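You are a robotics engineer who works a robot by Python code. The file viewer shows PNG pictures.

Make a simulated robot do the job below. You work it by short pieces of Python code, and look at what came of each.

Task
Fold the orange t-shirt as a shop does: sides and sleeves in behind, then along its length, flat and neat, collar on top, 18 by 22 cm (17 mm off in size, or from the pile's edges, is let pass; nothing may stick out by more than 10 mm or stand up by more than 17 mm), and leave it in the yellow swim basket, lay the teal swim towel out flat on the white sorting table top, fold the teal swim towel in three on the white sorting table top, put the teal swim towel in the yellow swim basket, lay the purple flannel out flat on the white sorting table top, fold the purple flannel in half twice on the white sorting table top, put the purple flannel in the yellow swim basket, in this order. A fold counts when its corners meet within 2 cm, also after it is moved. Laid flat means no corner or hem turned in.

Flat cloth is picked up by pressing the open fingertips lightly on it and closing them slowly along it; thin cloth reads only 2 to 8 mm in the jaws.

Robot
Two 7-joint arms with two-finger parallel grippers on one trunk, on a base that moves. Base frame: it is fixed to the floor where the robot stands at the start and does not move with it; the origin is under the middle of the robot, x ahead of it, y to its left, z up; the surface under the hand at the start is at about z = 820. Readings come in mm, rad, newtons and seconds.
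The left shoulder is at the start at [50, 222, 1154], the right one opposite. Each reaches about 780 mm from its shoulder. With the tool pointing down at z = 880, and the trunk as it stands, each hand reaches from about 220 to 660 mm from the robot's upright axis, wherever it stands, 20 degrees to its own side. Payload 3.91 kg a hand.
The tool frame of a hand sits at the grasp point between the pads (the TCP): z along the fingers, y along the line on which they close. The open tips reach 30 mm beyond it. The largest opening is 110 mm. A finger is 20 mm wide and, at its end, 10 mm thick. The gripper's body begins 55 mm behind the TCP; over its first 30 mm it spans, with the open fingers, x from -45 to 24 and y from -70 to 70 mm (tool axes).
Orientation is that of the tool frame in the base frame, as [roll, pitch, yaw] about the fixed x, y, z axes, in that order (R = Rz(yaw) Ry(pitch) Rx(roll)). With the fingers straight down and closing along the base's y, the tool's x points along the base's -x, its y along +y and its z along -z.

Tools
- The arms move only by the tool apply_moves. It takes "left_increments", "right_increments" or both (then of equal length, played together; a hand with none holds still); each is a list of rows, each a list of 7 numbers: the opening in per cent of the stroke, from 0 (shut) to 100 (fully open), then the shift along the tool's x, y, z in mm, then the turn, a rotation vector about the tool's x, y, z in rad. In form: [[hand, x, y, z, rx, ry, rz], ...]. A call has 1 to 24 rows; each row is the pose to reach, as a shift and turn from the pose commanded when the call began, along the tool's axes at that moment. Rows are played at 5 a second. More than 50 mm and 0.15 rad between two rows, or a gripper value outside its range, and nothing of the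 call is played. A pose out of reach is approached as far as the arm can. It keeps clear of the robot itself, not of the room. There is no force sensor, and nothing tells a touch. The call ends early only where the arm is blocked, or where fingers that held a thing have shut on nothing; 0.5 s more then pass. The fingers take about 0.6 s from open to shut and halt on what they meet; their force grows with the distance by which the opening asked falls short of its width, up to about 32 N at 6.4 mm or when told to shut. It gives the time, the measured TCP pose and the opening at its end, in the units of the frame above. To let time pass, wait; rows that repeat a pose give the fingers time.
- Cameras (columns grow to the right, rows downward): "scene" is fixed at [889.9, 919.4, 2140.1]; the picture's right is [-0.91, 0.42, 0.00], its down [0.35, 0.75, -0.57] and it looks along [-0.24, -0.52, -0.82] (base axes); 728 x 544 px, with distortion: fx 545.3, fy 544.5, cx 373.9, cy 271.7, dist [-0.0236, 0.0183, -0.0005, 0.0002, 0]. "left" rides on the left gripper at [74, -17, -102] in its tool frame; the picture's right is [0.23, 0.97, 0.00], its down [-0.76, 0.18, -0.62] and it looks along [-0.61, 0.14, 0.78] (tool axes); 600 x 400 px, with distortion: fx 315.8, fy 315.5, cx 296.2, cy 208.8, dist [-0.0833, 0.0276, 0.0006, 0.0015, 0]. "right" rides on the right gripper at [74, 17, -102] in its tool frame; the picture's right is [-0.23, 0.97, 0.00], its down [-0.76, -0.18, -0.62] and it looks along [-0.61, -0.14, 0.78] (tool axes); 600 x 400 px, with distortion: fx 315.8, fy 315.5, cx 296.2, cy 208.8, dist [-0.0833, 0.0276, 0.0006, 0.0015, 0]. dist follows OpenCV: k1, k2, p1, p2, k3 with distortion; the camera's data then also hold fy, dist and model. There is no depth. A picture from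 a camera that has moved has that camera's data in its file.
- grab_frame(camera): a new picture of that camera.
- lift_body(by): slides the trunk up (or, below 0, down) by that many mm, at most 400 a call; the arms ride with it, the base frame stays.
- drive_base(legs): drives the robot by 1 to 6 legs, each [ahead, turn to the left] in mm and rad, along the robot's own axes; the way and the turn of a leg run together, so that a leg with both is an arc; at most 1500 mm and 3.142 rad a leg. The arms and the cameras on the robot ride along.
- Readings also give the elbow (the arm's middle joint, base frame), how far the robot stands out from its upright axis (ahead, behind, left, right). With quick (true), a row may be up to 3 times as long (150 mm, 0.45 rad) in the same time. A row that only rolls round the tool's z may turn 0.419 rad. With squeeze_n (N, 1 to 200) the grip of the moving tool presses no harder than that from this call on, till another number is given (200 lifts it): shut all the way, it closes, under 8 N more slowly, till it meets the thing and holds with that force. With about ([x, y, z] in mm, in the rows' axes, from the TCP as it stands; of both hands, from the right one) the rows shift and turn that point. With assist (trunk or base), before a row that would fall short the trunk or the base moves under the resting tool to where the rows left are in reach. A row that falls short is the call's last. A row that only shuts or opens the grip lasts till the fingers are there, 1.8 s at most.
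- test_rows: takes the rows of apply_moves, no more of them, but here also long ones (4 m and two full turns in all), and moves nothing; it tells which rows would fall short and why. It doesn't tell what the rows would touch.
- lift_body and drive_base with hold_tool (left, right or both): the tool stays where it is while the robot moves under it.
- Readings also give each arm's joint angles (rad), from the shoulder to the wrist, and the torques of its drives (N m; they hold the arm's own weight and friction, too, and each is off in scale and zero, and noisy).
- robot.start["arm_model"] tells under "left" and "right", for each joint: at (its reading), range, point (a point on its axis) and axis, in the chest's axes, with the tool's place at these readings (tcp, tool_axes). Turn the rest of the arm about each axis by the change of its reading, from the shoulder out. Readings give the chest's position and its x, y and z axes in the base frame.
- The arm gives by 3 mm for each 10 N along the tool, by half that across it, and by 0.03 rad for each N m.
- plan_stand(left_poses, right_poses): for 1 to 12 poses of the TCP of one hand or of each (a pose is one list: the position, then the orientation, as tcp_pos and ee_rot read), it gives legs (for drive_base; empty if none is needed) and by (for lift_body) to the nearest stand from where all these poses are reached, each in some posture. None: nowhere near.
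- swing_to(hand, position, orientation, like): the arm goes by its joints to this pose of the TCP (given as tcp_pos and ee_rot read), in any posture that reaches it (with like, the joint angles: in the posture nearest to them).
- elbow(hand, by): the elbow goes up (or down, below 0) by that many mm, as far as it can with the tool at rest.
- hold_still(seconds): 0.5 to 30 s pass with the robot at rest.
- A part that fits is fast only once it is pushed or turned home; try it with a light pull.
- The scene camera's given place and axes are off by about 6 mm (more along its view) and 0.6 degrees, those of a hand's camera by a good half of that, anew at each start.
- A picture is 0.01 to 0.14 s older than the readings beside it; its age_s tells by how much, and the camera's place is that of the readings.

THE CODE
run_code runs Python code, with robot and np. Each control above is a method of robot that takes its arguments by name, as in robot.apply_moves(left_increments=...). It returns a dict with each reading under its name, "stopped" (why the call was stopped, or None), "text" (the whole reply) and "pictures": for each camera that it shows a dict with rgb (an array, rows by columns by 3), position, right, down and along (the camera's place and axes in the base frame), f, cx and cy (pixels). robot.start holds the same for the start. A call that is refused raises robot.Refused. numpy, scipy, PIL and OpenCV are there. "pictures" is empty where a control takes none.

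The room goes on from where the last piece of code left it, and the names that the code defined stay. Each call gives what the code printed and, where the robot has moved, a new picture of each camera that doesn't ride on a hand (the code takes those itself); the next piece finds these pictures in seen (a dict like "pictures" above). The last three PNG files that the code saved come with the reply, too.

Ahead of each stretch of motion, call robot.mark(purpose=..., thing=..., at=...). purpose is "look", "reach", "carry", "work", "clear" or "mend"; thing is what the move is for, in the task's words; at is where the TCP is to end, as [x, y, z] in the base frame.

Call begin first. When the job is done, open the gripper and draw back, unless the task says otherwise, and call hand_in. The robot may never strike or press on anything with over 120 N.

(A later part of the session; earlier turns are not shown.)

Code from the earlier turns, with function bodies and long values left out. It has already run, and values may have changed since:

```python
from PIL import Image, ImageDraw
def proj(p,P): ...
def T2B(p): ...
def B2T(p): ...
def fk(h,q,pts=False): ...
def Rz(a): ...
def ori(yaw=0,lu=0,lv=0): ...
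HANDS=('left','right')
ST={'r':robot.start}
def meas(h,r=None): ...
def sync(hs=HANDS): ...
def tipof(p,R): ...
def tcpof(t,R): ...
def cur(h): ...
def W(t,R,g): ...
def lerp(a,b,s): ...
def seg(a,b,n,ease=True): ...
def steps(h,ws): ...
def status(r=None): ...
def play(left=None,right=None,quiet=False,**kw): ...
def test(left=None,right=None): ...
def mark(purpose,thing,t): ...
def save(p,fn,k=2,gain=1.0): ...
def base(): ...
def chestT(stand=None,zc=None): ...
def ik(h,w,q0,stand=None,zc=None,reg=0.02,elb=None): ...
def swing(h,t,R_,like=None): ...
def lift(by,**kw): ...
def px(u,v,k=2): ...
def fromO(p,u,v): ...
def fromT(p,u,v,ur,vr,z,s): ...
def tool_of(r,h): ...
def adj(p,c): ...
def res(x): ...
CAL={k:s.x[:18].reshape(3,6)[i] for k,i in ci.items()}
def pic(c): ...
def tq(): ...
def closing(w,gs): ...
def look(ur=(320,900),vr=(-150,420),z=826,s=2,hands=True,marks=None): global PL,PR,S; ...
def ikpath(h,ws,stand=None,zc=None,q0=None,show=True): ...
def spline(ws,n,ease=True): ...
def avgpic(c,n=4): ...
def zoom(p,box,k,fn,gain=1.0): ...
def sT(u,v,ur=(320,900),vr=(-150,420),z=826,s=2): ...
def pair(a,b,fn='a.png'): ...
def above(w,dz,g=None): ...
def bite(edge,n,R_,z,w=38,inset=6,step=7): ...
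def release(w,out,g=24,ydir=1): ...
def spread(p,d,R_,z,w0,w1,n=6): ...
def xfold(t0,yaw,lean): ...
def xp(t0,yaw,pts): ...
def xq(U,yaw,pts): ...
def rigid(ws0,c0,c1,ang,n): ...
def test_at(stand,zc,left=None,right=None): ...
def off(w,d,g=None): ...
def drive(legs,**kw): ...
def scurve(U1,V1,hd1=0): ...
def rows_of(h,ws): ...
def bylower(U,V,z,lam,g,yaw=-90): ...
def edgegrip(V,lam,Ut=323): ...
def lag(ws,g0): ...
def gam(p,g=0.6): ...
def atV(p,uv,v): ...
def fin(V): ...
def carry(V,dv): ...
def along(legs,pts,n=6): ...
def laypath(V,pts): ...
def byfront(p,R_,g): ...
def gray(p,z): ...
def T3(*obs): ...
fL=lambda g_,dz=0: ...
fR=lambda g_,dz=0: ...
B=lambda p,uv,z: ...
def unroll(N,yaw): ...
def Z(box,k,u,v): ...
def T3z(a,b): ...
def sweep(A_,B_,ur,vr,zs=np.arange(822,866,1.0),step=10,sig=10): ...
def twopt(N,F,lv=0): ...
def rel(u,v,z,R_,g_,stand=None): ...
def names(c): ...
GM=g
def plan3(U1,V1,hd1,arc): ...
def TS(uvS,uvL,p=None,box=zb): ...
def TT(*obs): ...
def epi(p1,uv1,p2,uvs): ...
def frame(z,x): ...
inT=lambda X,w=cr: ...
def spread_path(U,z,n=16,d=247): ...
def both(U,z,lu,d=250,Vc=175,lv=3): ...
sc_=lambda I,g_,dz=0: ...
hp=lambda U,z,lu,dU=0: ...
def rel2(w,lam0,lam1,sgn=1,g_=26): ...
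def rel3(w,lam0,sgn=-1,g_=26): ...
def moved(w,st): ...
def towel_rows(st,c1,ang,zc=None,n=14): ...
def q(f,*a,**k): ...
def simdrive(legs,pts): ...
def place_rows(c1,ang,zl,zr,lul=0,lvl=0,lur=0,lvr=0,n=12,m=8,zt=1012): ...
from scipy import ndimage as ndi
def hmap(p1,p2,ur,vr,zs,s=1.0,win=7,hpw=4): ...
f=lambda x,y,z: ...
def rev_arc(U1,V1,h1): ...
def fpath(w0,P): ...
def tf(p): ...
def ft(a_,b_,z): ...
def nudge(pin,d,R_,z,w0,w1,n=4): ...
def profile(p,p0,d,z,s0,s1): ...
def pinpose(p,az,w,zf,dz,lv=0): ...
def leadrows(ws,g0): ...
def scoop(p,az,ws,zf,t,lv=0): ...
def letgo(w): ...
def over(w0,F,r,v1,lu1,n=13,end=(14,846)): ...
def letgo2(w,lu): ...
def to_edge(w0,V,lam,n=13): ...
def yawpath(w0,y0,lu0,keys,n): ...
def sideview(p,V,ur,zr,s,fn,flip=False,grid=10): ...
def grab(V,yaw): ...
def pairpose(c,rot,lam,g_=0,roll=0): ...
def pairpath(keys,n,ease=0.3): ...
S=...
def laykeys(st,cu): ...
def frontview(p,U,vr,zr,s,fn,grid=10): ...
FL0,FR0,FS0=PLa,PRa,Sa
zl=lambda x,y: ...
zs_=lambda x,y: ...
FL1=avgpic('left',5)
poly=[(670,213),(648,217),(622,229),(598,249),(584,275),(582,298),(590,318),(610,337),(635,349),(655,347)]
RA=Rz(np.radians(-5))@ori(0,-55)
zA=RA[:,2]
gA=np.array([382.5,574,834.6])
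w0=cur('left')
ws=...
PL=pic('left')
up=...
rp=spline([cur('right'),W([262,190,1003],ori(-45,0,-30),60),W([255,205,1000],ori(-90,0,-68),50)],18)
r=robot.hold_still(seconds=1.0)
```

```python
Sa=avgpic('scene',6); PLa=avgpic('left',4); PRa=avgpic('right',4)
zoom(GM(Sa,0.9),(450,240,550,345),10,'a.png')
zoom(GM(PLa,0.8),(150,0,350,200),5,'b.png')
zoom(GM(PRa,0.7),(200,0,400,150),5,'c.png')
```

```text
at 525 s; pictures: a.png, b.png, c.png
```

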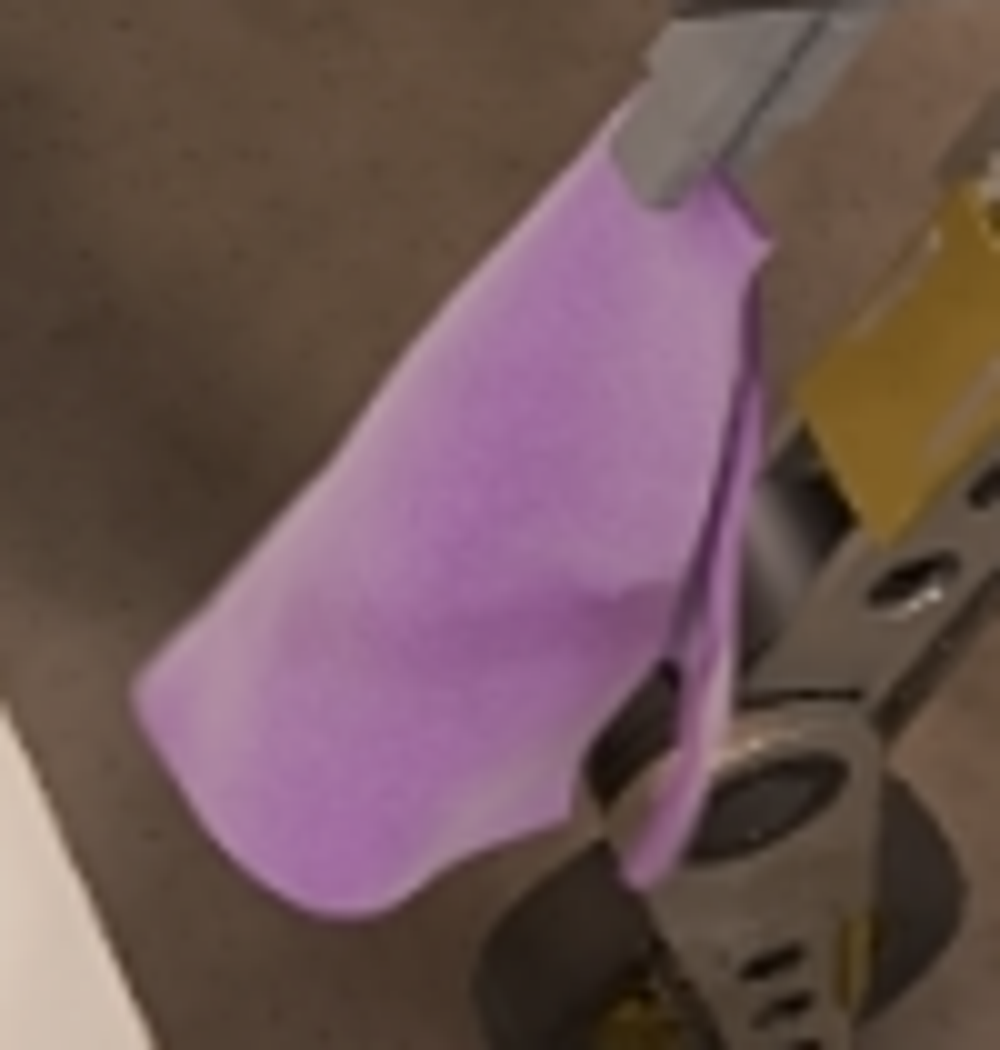

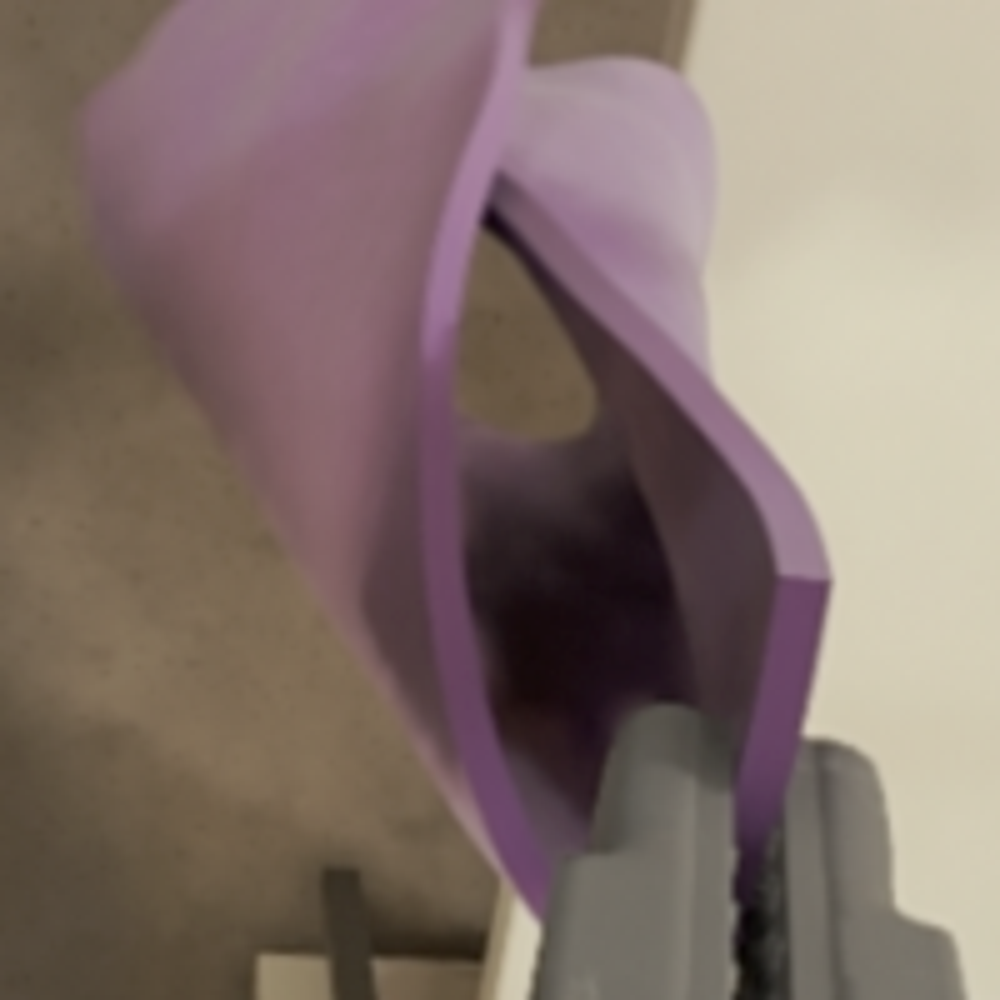

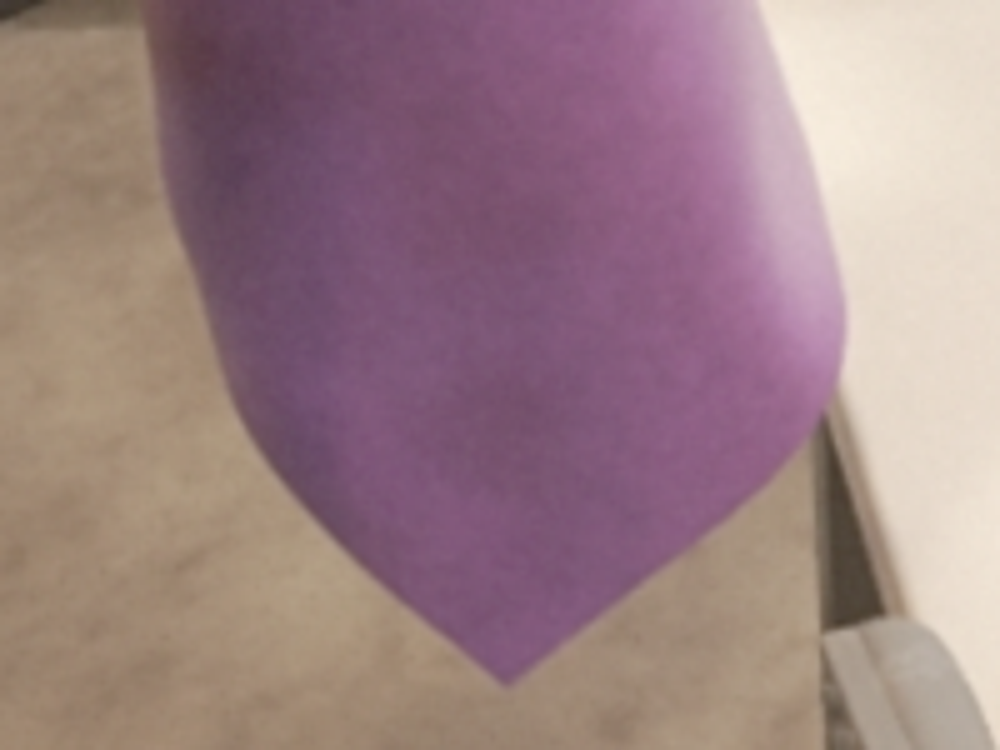

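```python
print('low',T3((PRa,(2*(200+508/5),2*(688/5))),(Sa,(2*(450+13.3),2*(240+69.5)))))
w0=cur('left')
keys=[w0]+[W([258+6*f,450+12*f,1175],ori(-90+145*f,-15+10*f,25*f),0) for f in (0.25,0.5,0.75,1)]
tw=spline(keys,22)
print(steps('left',tw))
r=test(tw,None)
_=ikpath('left',tw[3::6])
```

```text
low (array([266.8, 362.2, 827.6]), array([31.7, 31.7]))
(np.float64(1.5673323231517453), 0.14982453883117175)
every row is in reach
   left [ 259.  452. 1175.] [ 2.35  0.62 -1.77  1.99  2.04 -1.46  0.09] 0.0 [ 118.  737. 1375.]
   left [ 261.  455. 1175.] [ 2.41  0.7  -1.87  1.99  2.15 -1.33  0.75] 0.0 [ 100.  758. 1373.]
   left [ 263.  459. 1175.] [ 2.47  0.77 -2.01  1.98  2.28 -1.21  1.43] 0.0 [  82.  775. 1372.]
   left [ 264.  462. 1175.] [ 2.52  0.81 -2.12  1.97  2.4  -1.13  1.89] 0.0 [  70.  784. 1371.]
at 525 s; pictures: scene
```

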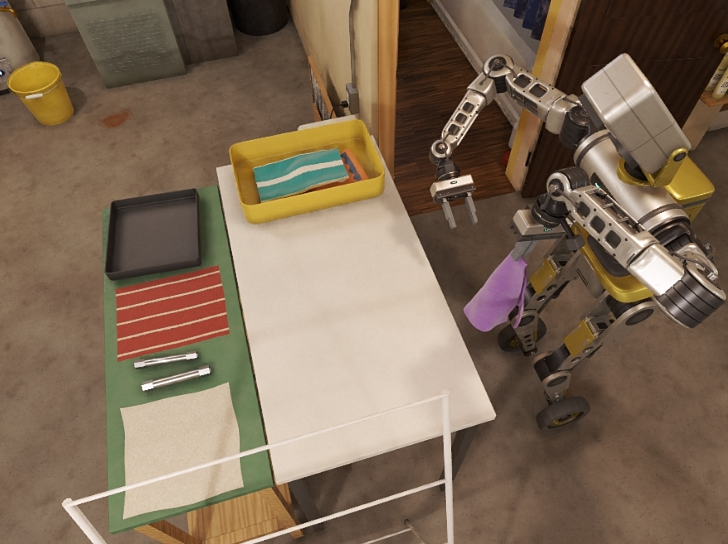

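```python
keys=[w0]+[W([258+4*f,450+12*f,1175+15*min(1,2*f)],ori(-90+145*f,-15+10*f,25*f),0) for f in (0.25,0.5,0.75,1)]
tw=spline(keys,23)
print(steps('left',tw))
mark('work','purple flannel',tw[-1][0])
r=play(tw,None)
r=robot.hold_still(seconds=1.0); ST['r']=r
look(ur=(320,640),vr=(410,680),z=835,s=3)
save(S,'a.png')
```

```text
(np.float64(2.4252227375885176), 0.14541088559698495)
left tip [ 262.   461.9 1189.7] err [ 0.  -0.1 -0.3] rot err 0.005 w 3.0 q [ 2.53  0.8  -2.09  1.94  2.42 -1.18  1.89] elbow [  68.  783. 1373.]
right tip [ 254.9  205.5 1000. ] err [-0.1  0.5  0. ] rot err 0.003 w 51.4 q [ 1.54  1.3  -1.93  1.93 -0.35  0.85 -1.73] elbow [  29. -145. 1189.]
t 529.6 chest [-116.  359. 1199.] stopped None
at 531 s; pictures: scene, b.png, c.png, a.png
```

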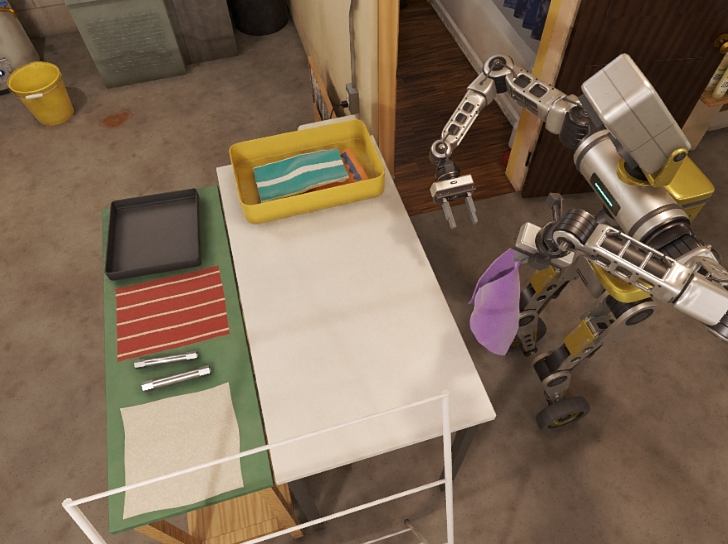

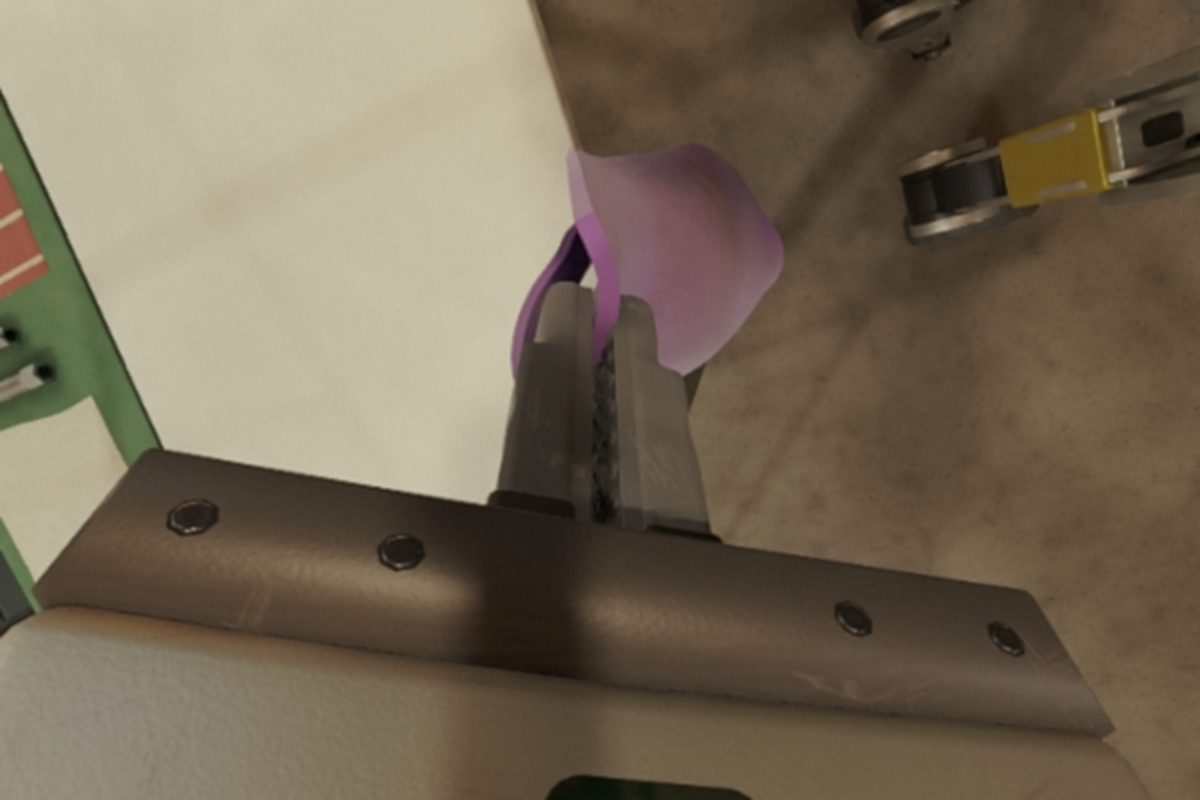

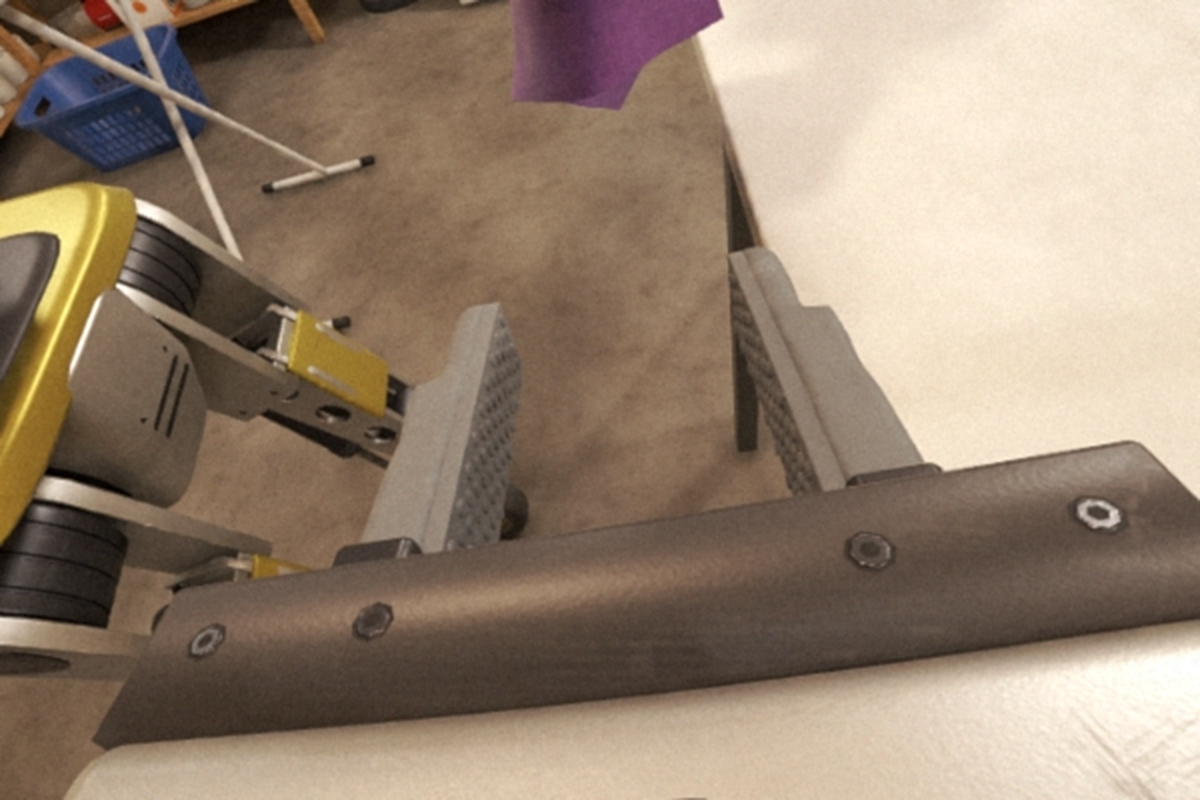

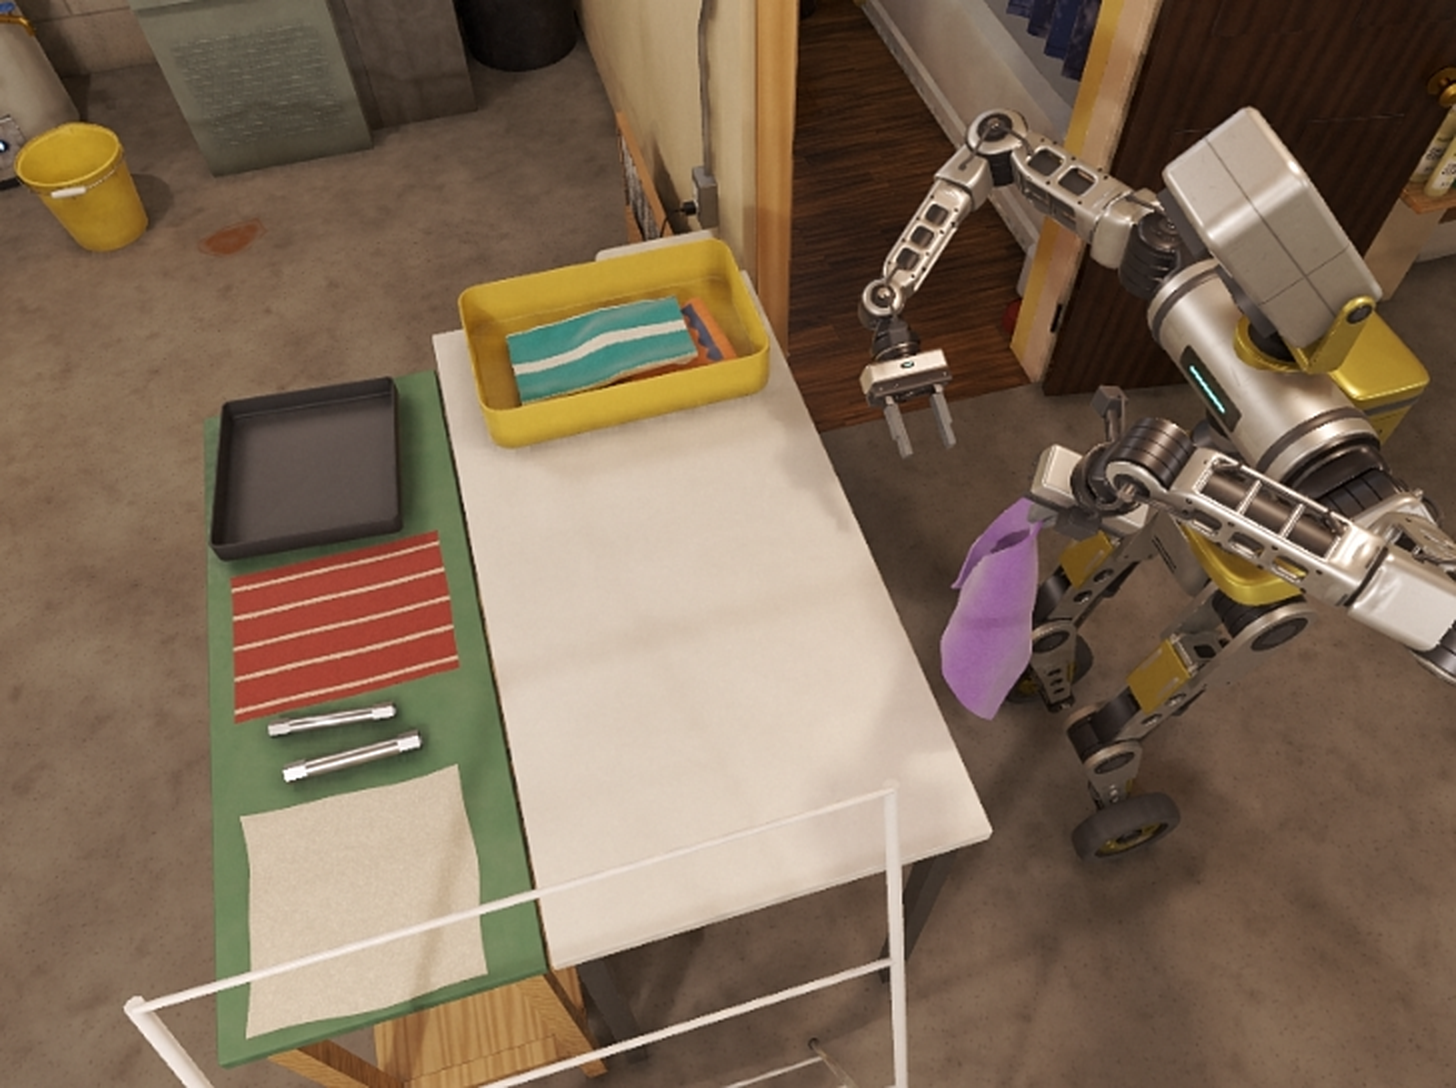

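```python
Sa=avgpic('scene',4); PLa=avgpic('left',3); PRa=avgpic('right',3)
zoom(GM(Sa,0.9),(450,240,550,365),9,'a.png')
zoom(GM(PLa,0.7),(240,55,410,205),6,'b.png')
zoom(GM(PRa,0.7),(230,0,390,80),6,'c.png')
```

```text
at 536 s; pictures: a.png, b.png, c.png
```

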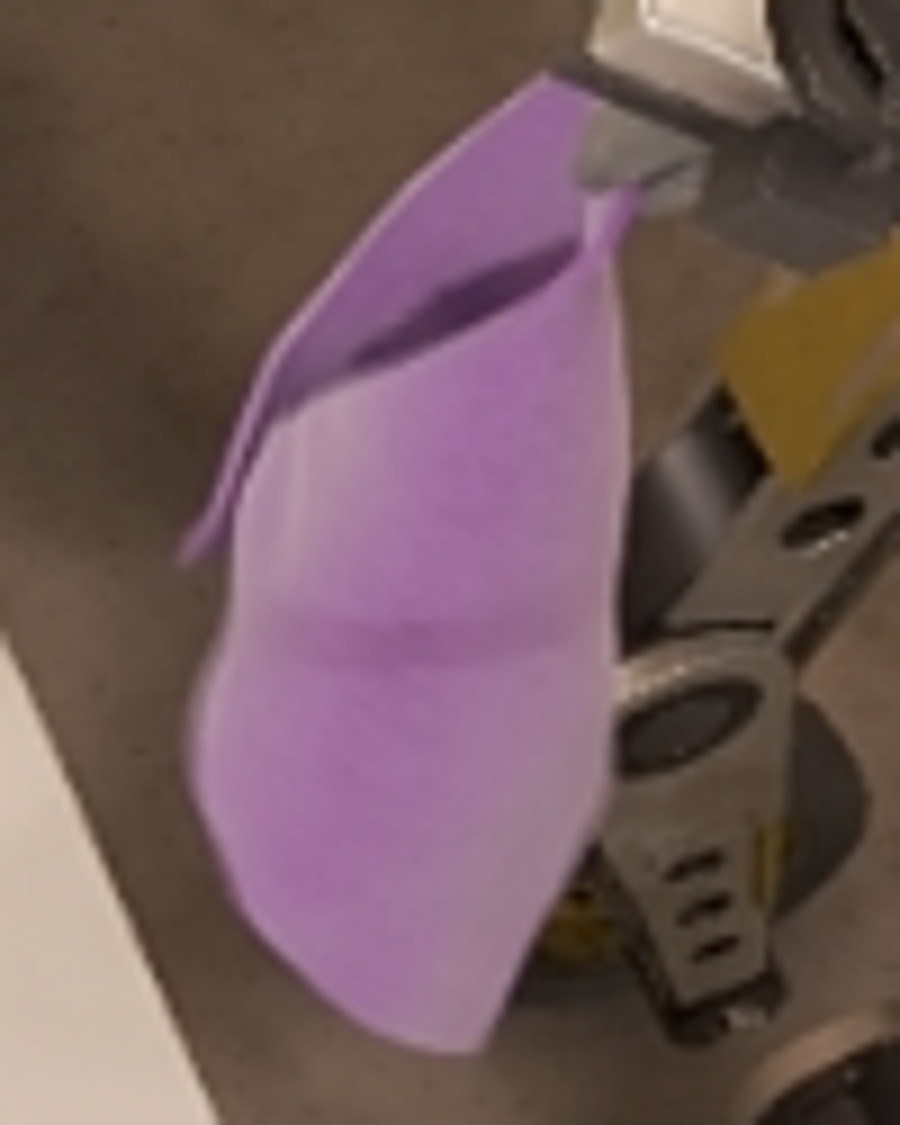

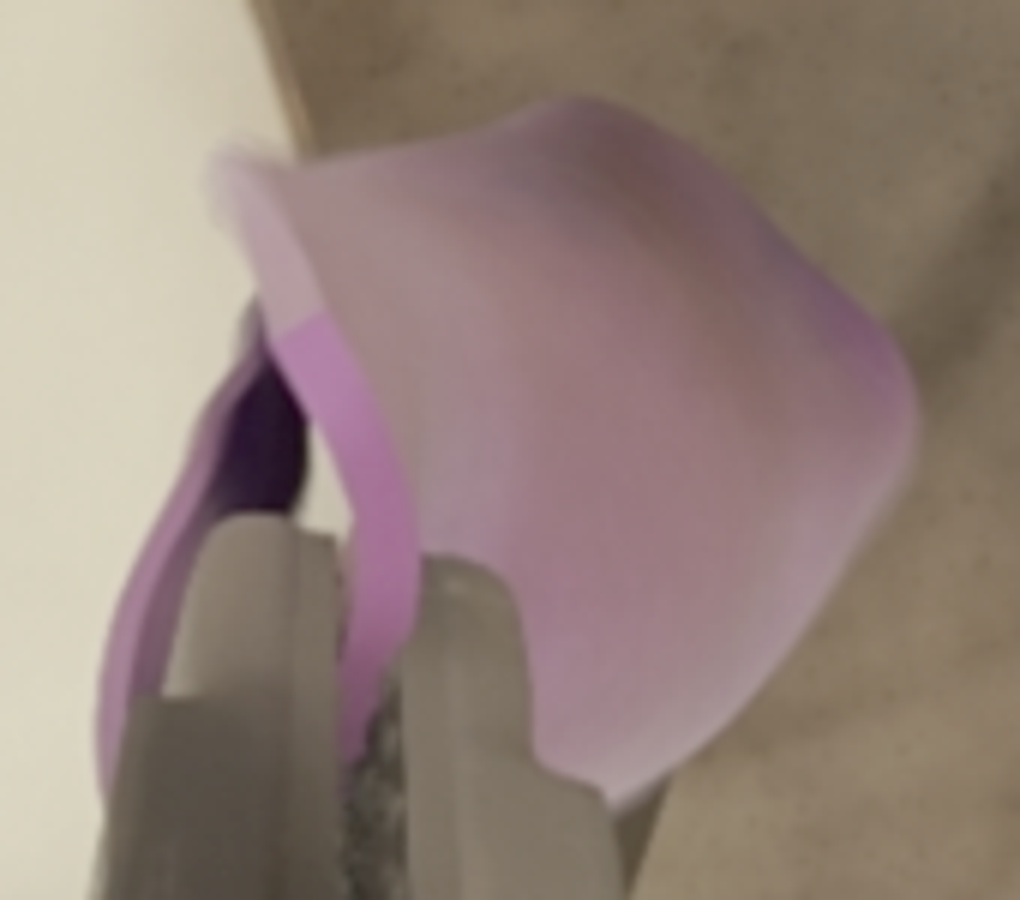

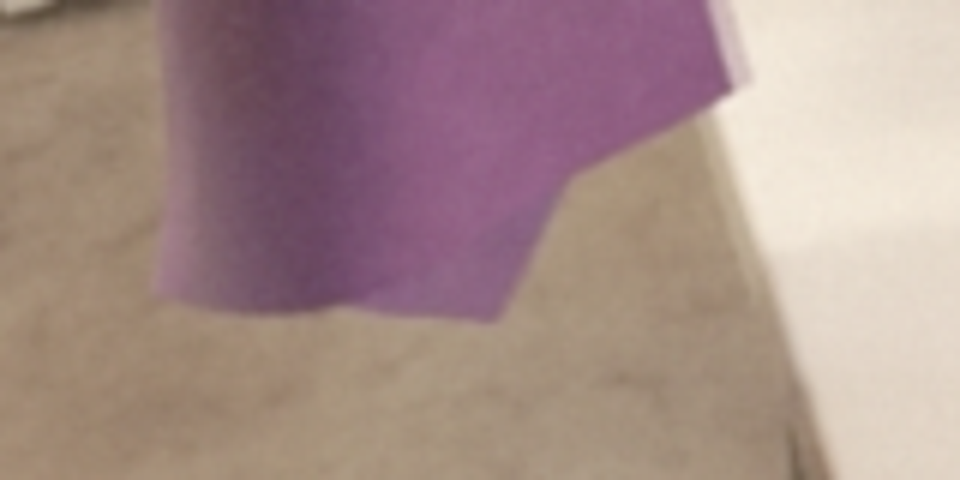

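```python
print('D',T3((Sa,(941,605.6)),(PRa,(705.7,30)),(PLa,(555,165))))
print('low',T3((Sa,(2*(450+478/9),2*(240+1048/9))),(PRa,(2*(230+497/6),2*(322/6))),(PLa,(2*(240+610/6),2*(55+808/6)))))
def purple(p):
    im=p['rgb'].astype(float); return (im[...,2]>im[...,1]+12)&(im[...,0]>im[...,1]+12)
for i in range(6):
    p=robot.grab_frame(camera='right'); m=purple(p['pictures']['right'])[:120,200:420]
    ys,xs=np.nonzero(ndi.binary_opening(m)); print(p.get('time_s'),xs.max()+200,ys[xs.argmax()],ys.max())
S=pic('scene'); PL=pic('left'); PR=pic('right')
zoom(GM(S,0.9),(450,240,550,365),9,'a.png')
zoom(GM(PL,0.7),(240,55,410,205),6,'b.png')
zoom(GM(PR,0.7),(230,0,390,80),6,'c.png')
```

```text
D (array([314.4, 393.2, 948. ]), array([14.3,  5.8, 16.1]))
low (array([277.9, 535.8, 842.3]), array([16. , 17.2, 26.3]))
None 350 13 52
None 350 13 52
None 350 13 52
None 350 12 52
None 350 13 52
None 350 12 52
at 536 s; pictures: a.png, b.png, c.png
```

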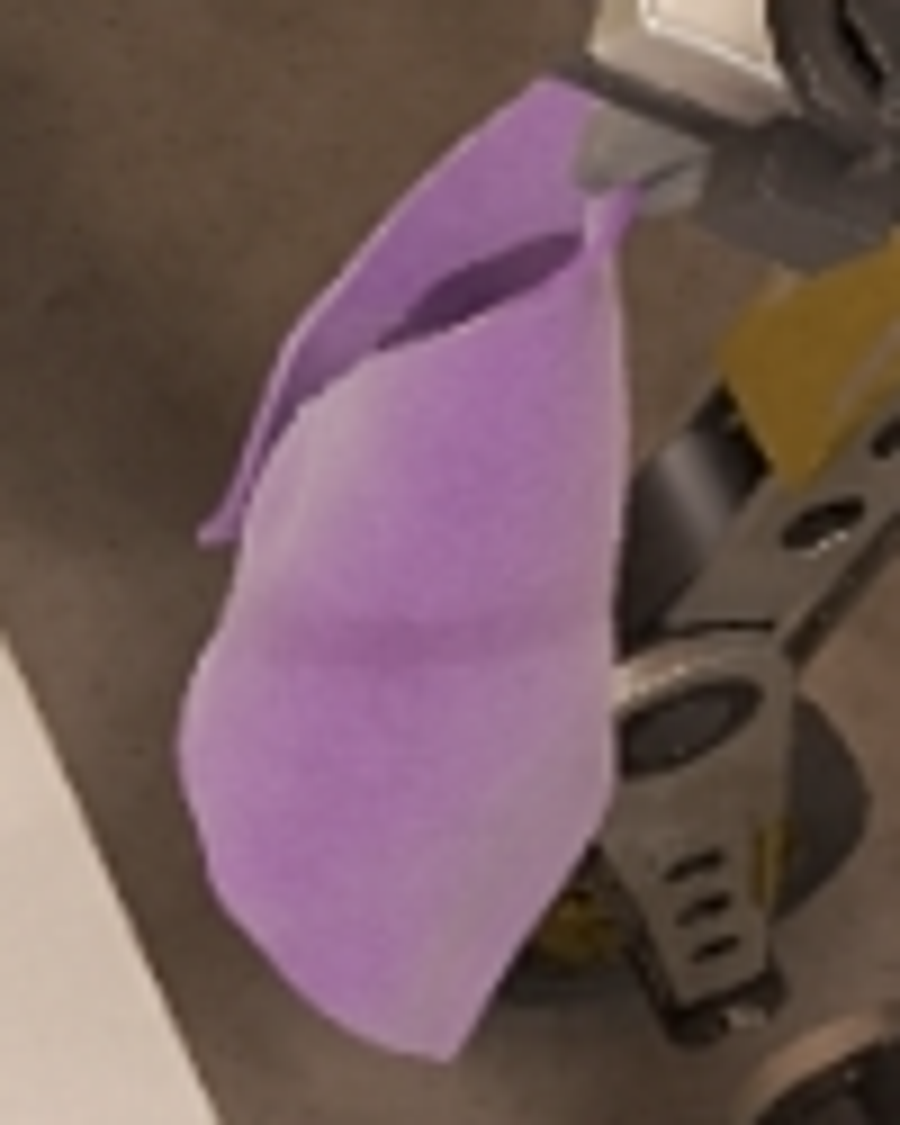

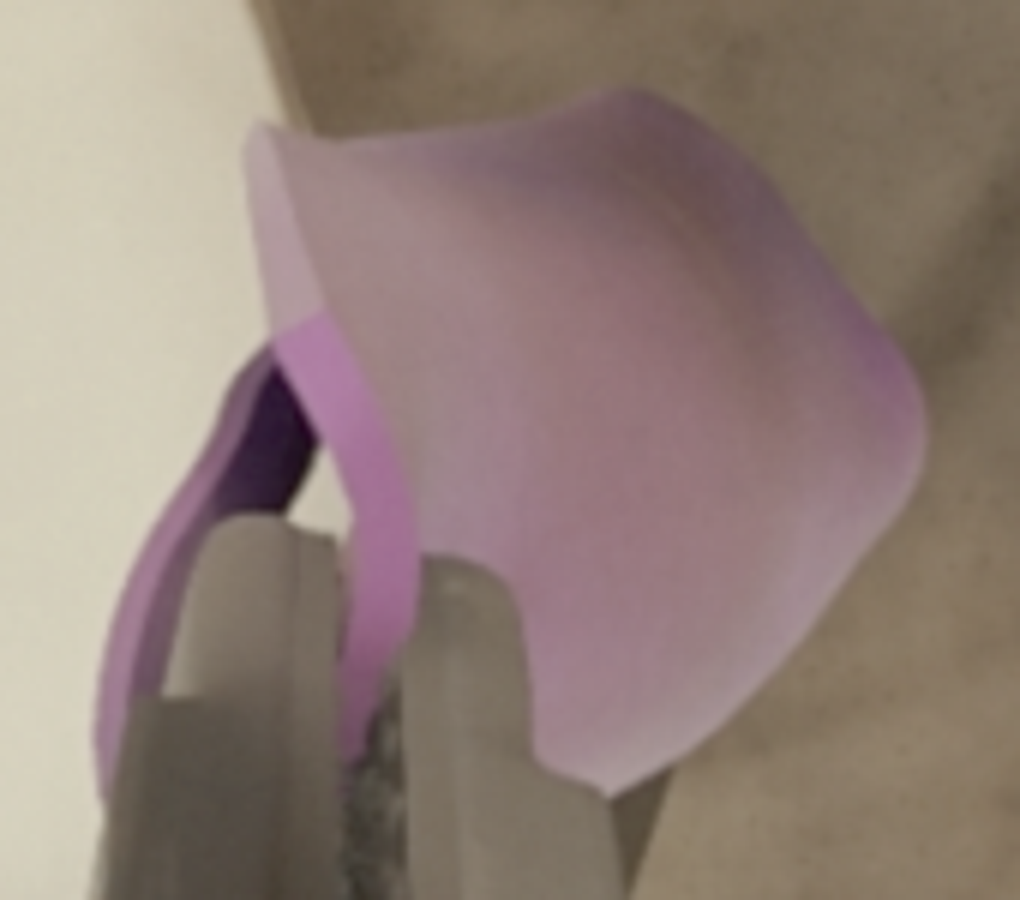

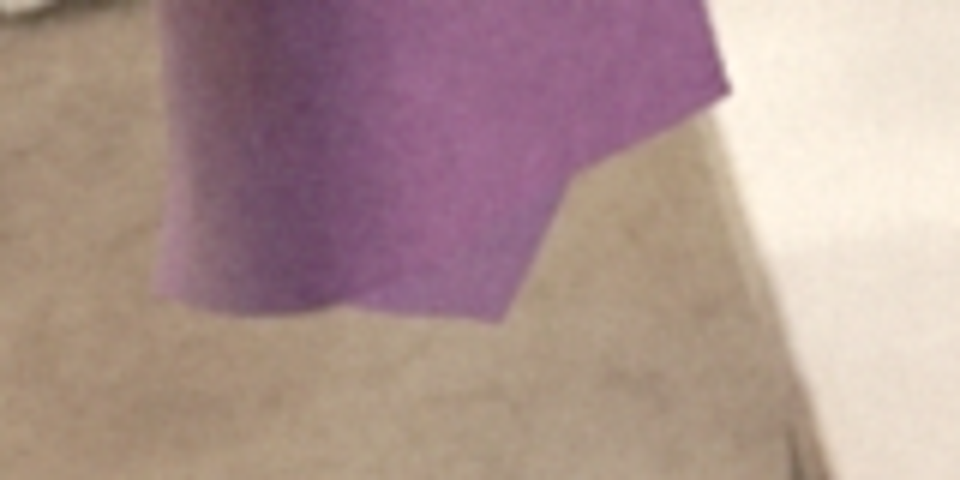

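```python
oS=(S,(2*(450+200/9),2*(240+540/9))); oR=(PR,(2*(230+730/6),2*(92/6))); oL=(PL,(2*(240+260/6),2*(55+124/6)))
print('D',T3(oS,oR,oL),T3(oS,oR),T3(oS,oL),T3(oR,oL))
oS2=(S,(2*(450+445/9),2*(240+1060/9))); oR2=(PR,(2*(230+500/6),2*(322/6))); oL2=(PL,(2*(240+610/6),2*(55+798/6)))
print('low',T3(oS2,oR2,oL2),T3(oS2,oR2),T3(oS2,oL2),T3(oR2,oL2))
print('A',T3((S,(2*(450+545/9),2*(240+73/9))),(PL,(2*(240+300/6),2*(55+325/6)))))
for h in HANDS: print(h,B2T(np.array(pic(h)['position'])).round())
print(CAL)
```

```text
D (array([308.3, 388.3, 950.3]), array([14. ,  3.9, 14.8])) (array([309.4, 402.2, 946.7]), array([0.3, 0.3])) (array([307.6, 381. , 931. ]), array([13., 13.])) (array([306.4, 375.7, 962.4]), array([0.7, 0.7]))
low (array([281. , 535.1, 838.7]), array([10.6, 16. , 22.9])) (array([268.6, 527.2, 830.7]), array([1.3, 1.3])) (array([290.7, 542.1, 880.7]), array([6.3, 6.3])) (array([287.1, 546.2, 821.4]), array([17.5, 17.5]))
A (array([ 263. ,  432.4, 1181.4]), array([5.4, 5.4]))
left [ 222.  453. 1340.]
right [ 265.  112. 1117.]
{'left': array([-8.01632734e-01,  1.60532148e-01, -3.75698971e+00,  1.55133990e-03, -1.27092736e-03,  2.79332591e-03]), 'right': array([-6.75946006e+00,  6.65812436e-01,  2.37421171e+00,  4.20989164e-03, -7.06805242e-03, -2.60947517e-03]), 'scene': array([-1.05797491e+00, -4.62213025e-01,  5.03595586e+00,  1.39897661e-03,  2.49770309e-03, -5.04752055e-03])}
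at 536 s; pictures: none, as the robot has not moved
```

```python
zl=lambda x,y:(2*(240+x/6),2*(55+y/6)); zr=lambda x,y:(2*(230+x/6),2*(y/6)); zs_=lambda x,y:(2*(450+x/9),2*(240+y/9))
poly=[zr(*p) for p in [(730,92),(570,178),(450,250),(340,305),(260,316),(160,295)]]
for p in [(260,124),(330,140),(430,133),(520,120),(630,88),(760,175)]:
    print(p,epi(PL,zl(*p),PR,poly))
for nm,p,z2 in (('S',S,zs_),('L',PL,zl),('R',PR,zr)):
    for X in ([309,402,947],[306,376,962],[269,527,831]):
        print(nm,X,(proj(p,T2B(np.array(X,float)))*2).round())
print(oS[1],oL[1],oR[1],oS2[1],oL2[1],oR2[1])
t=cur('left')[0]; print('left tip in scene',(proj(S,T2B(t))-[450,240])*9)
t=cur('right'); print('right tips in scene',[(proj(S,T2B(t[0]+s_*t[1][:,1]*30))*2).round() for s_ in (1,-1)])
```

```text
(260, 124) (array([306.4, 375.7, 962.4]), array([0.7, 0.7]))
(330, 140) (array([296.1, 382.1, 955.3]), array([0.3, 0.3]))
(430, 133) (array([278.6, 386.6, 947.3]), array([0.1, 0.1]))
(520, 120) (array([261.8, 389.5, 939.8]), array([0.1, 0.1]))
(630, 88) (array([239.5, 390.7, 935.2]), array([0.1, 0.1]))
(760, 175) (array([220.4, 414.4, 925.2]), array([0., 0.]))
S [309, 402, 947] [944. 599.]
S [306, 376, 962] [940. 576.]
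S [269, 527, 831] [997. 715.]
L [309, 402, 947] [584. 197.]
L [306, 376, 962] [568. 151.]
L [269, 527, 831] [716. 340.]
R [309, 402, 947] [701.  30.]
R [306, 376, 962] [704.  30.]
R [269, 527, 831] [625. 106.]
(944.4444444444445, 600.0) (566.6666666666666, 151.33333333333334) (703.3333333333334, 30.666666666666668) (998.8888888888889, 715.5555555555555) (683.3333333333334, 376.0) (626.6666666666666, 107.33333333333333)
left tip in scene [625.65585421 156.54930251]
right tips in scene [array([908., 454.]), array([949., 444.])]
at 536 s; pictures: none, as the robot has not moved
```

```python
w0=cur('left')
n=16; ss=0.5-0.5*np.cos(np.pi*np.arange(1,n+1)/n)
tw=[W(w0[0]+s_*np.array([12,0,0]),Rz(np.radians(-55*s_))@w0[1],0) for s_ in ss]
Dp=np.array([241,382,954.]); RD=Rz(np.radians(10))@ori(-90,0,-62)
rp=spline([cur('right'),W(Dp-RD[:,2]*75+[0,0,15],RD,44)],16)
print(steps('left',tw),steps('right',rp))
r=test(tw,rp)
if 'every row' in r['text']:
    mark('reach','purple flannel',Dp)
    r=play(tw,rp)
    r=robot.hold_still(seconds=1.0); ST['r']=r
    tr=[]
    for i in range(8):
        p=pic('right'); tr.append(p)
    look(ur=(320,640),vr=(410,680),z=835,s=3)
    zoom(GM(S,0.9),(430,200,560,365),7,'a.png')
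```

```text
(np.float64(2.362725609347082), 0.09363663259382904) (np.float64(8.907063662814332), 0.015925676249197492)
every row is in reach
left tip [ 274.1  462.5 1189.5] err [ 0.1  0.5 -0.5] rot err 0.007 w 3.0 q [ 2.19  0.62 -1.85  1.53  2.51 -1.63  0.92] elbow [ 144.  738. 1344.]
right tip [ 252.2  317.2 1003.9] err [-0.3  0.5 -0.3] rot err 0.003 w 45.5 q [ 1.65  0.93 -1.99  1.94 -0.44  0.69 -1.53] elbow [ 125.  -92. 1207.]
t 539.7 chest [-116.  359. 1201.] stopped None
at 542 s; pictures: scene, b.png, c.png, a.png
```

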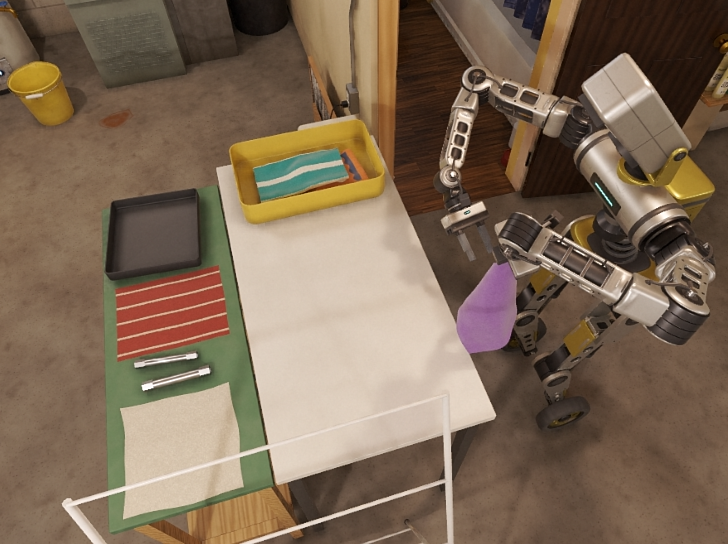

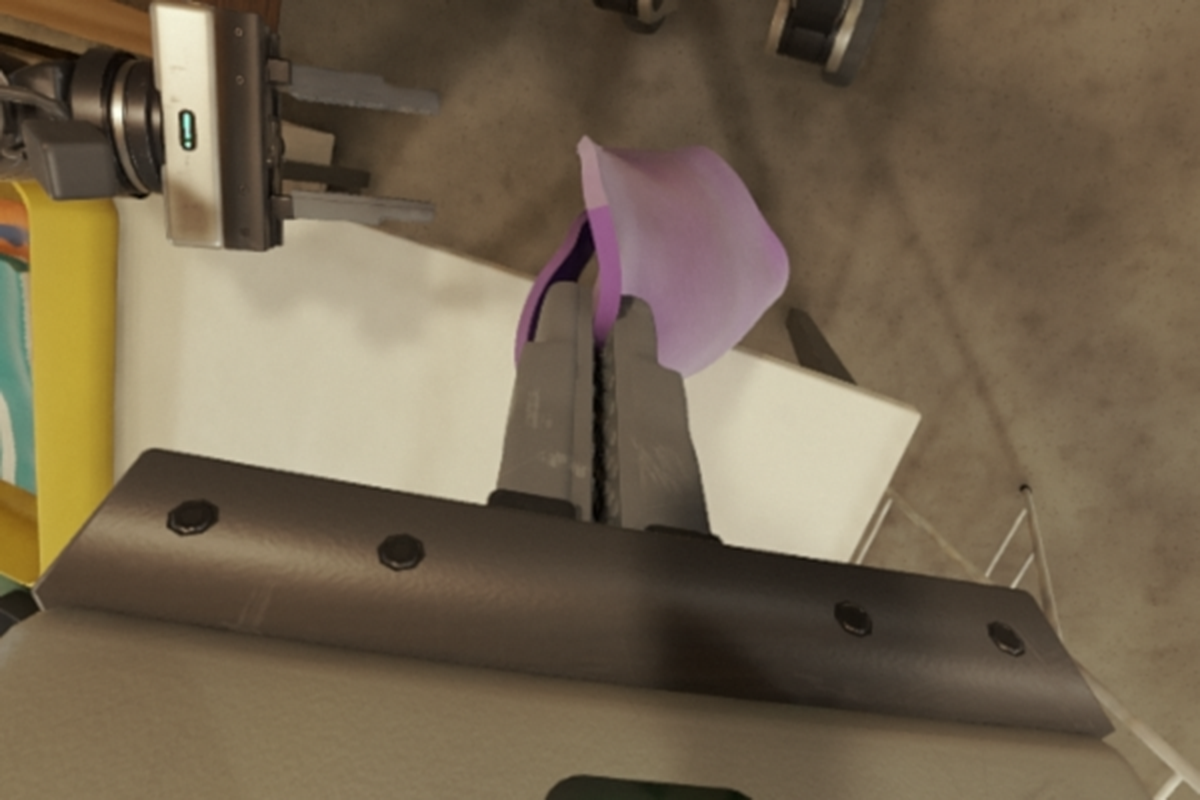

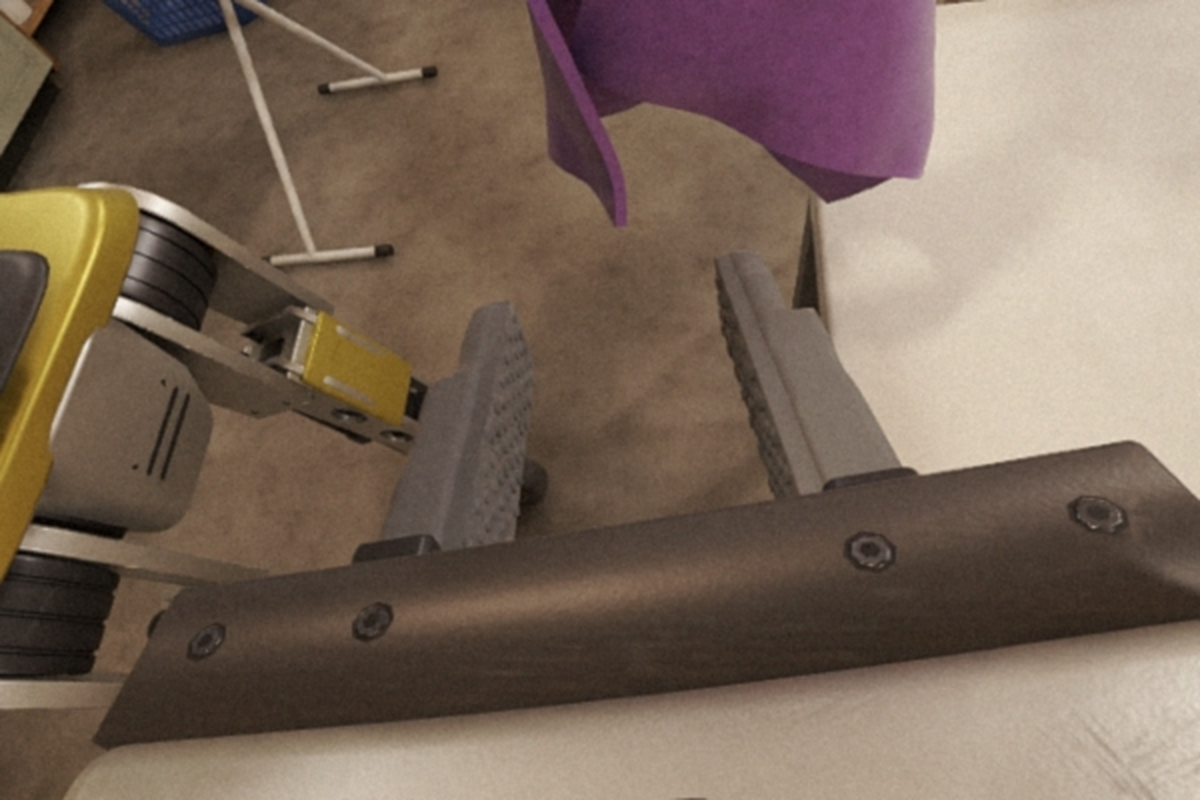

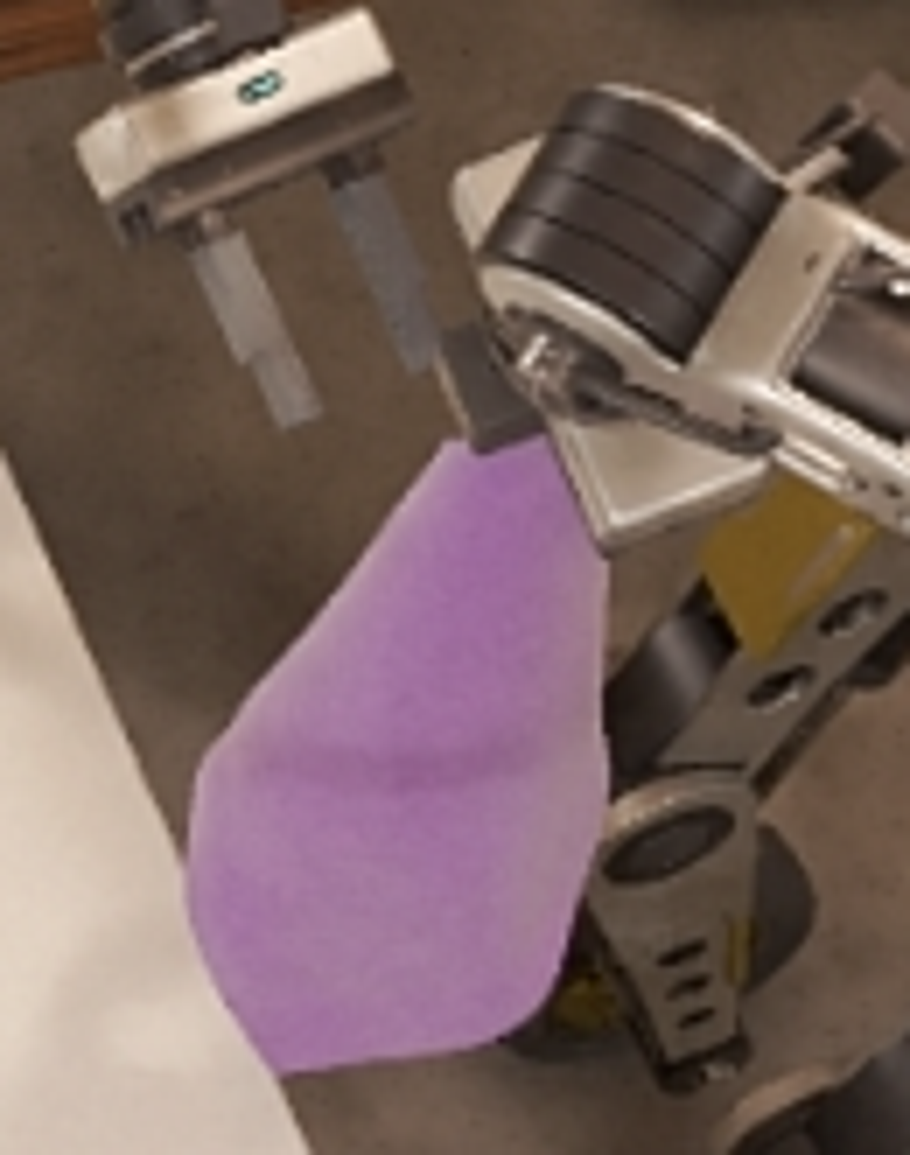

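```python
print(T3((PR,(621,225)),(PL,(585,137))))
for p in tr:
    m=ndi.binary_opening(purple(p)[:140,250:350]); ys,xs=np.nonzero(m); print(xs[ys.argmax()]+250,ys.max(),end=' | ')
print()
for i in range(8):
    a_=pic('right'); b_=pic('left')
    m=ndi.binary_opening(purple(a_)[:140,250:350]); ys,xs=np.nonzero(m); u1=(2*(xs[ys==ys.max()].mean()+250)+1,2*ys.max()+2)
    m=ndi.binary_opening(purple(b_)[40:100,260:310]); ys,xs=np.nonzero(m); u2=(2*(xs[ys==ys.min()].mean()+260)+1,2*(ys.min()+40))
    print(u1,u2,T3((a_,u1),(b_,u2)))
poly=[(585,137),(590,170),(598,208)]
for p in [(620,205),(614,170),(600,135),(580,95),(560,50),(540,5)]: print(p,epi(PR,p,PL,poly))
poly=[(585,137),(605,149),(650,150),(700,146)]
for p in [(605,200),(580,178),(552,160)]: print(p,epi(PR,p,PL,poly))
```

```text
(array([230.6, 383.6, 955. ]), array([12.3, 12.3]))
316 115 | 315 114 | 312 113 | 310 113 | 309 112 | 308 112 | 309 112 | 309 112 | 
Traceback (most recent call last):
  File "code270", line 8, in <module>
    m=ndi.binary_opening(purple(b_)[40:100,260:310]); ys,xs=np.nonzero(m); u2=(2*(xs[ys==ys.min()].mean()+260)+1,2*(ys.min()+40))
                                                                                         ~~~~~~^^
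ValueError: zero-size array to reduction operation minimum which has no identity
at 542 s; pictures: none, as the robot has not moved
```

```python
t=cur('right')
print([(proj(PL,T2B(t[0]+s_*t[1][:,1]*27))*2).round() for s_ in (1,-1)])
PL2=pic('left'); PR2=pic('right')
I=Image.fromarray(GM(PL2,0.8)['rgb']).crop((200,20,420,210)).resize((1100,950),Image.BICUBIC); d=ImageDraw.Draw(I)
for z in range(900,1000,10):
    X=B(PR2,(621,225),z); u=(proj(PL2,T2B(X))+0.5-[200,20])*5; d.ellipse([u[0]-3,u[1]-3,u[0]+3,u[1]+3],fill='red'); d.text((u[0],u[1]+6),str(z),fill='yellow'); print(X)
I.save('b.png'); zoom(GM(PR2,0.7),(240,0,480,160),5,'c.png')
```

```text
[array([433., 209.]), array([437., 106.])]
[232.4 429.5 900. ]
[234.4 421.2 910. ]
[236.3 412.9 920. ]
[238.2 404.7 930. ]
[240.1 396.4 940. ]
[242.  388.1 950. ]
[244.  379.9 960. ]
[245.9 371.6 970. ]
[247.8 363.3 980. ]
[249.7 355.  990. ]
at 542 s; pictures: b.png, c.png
```

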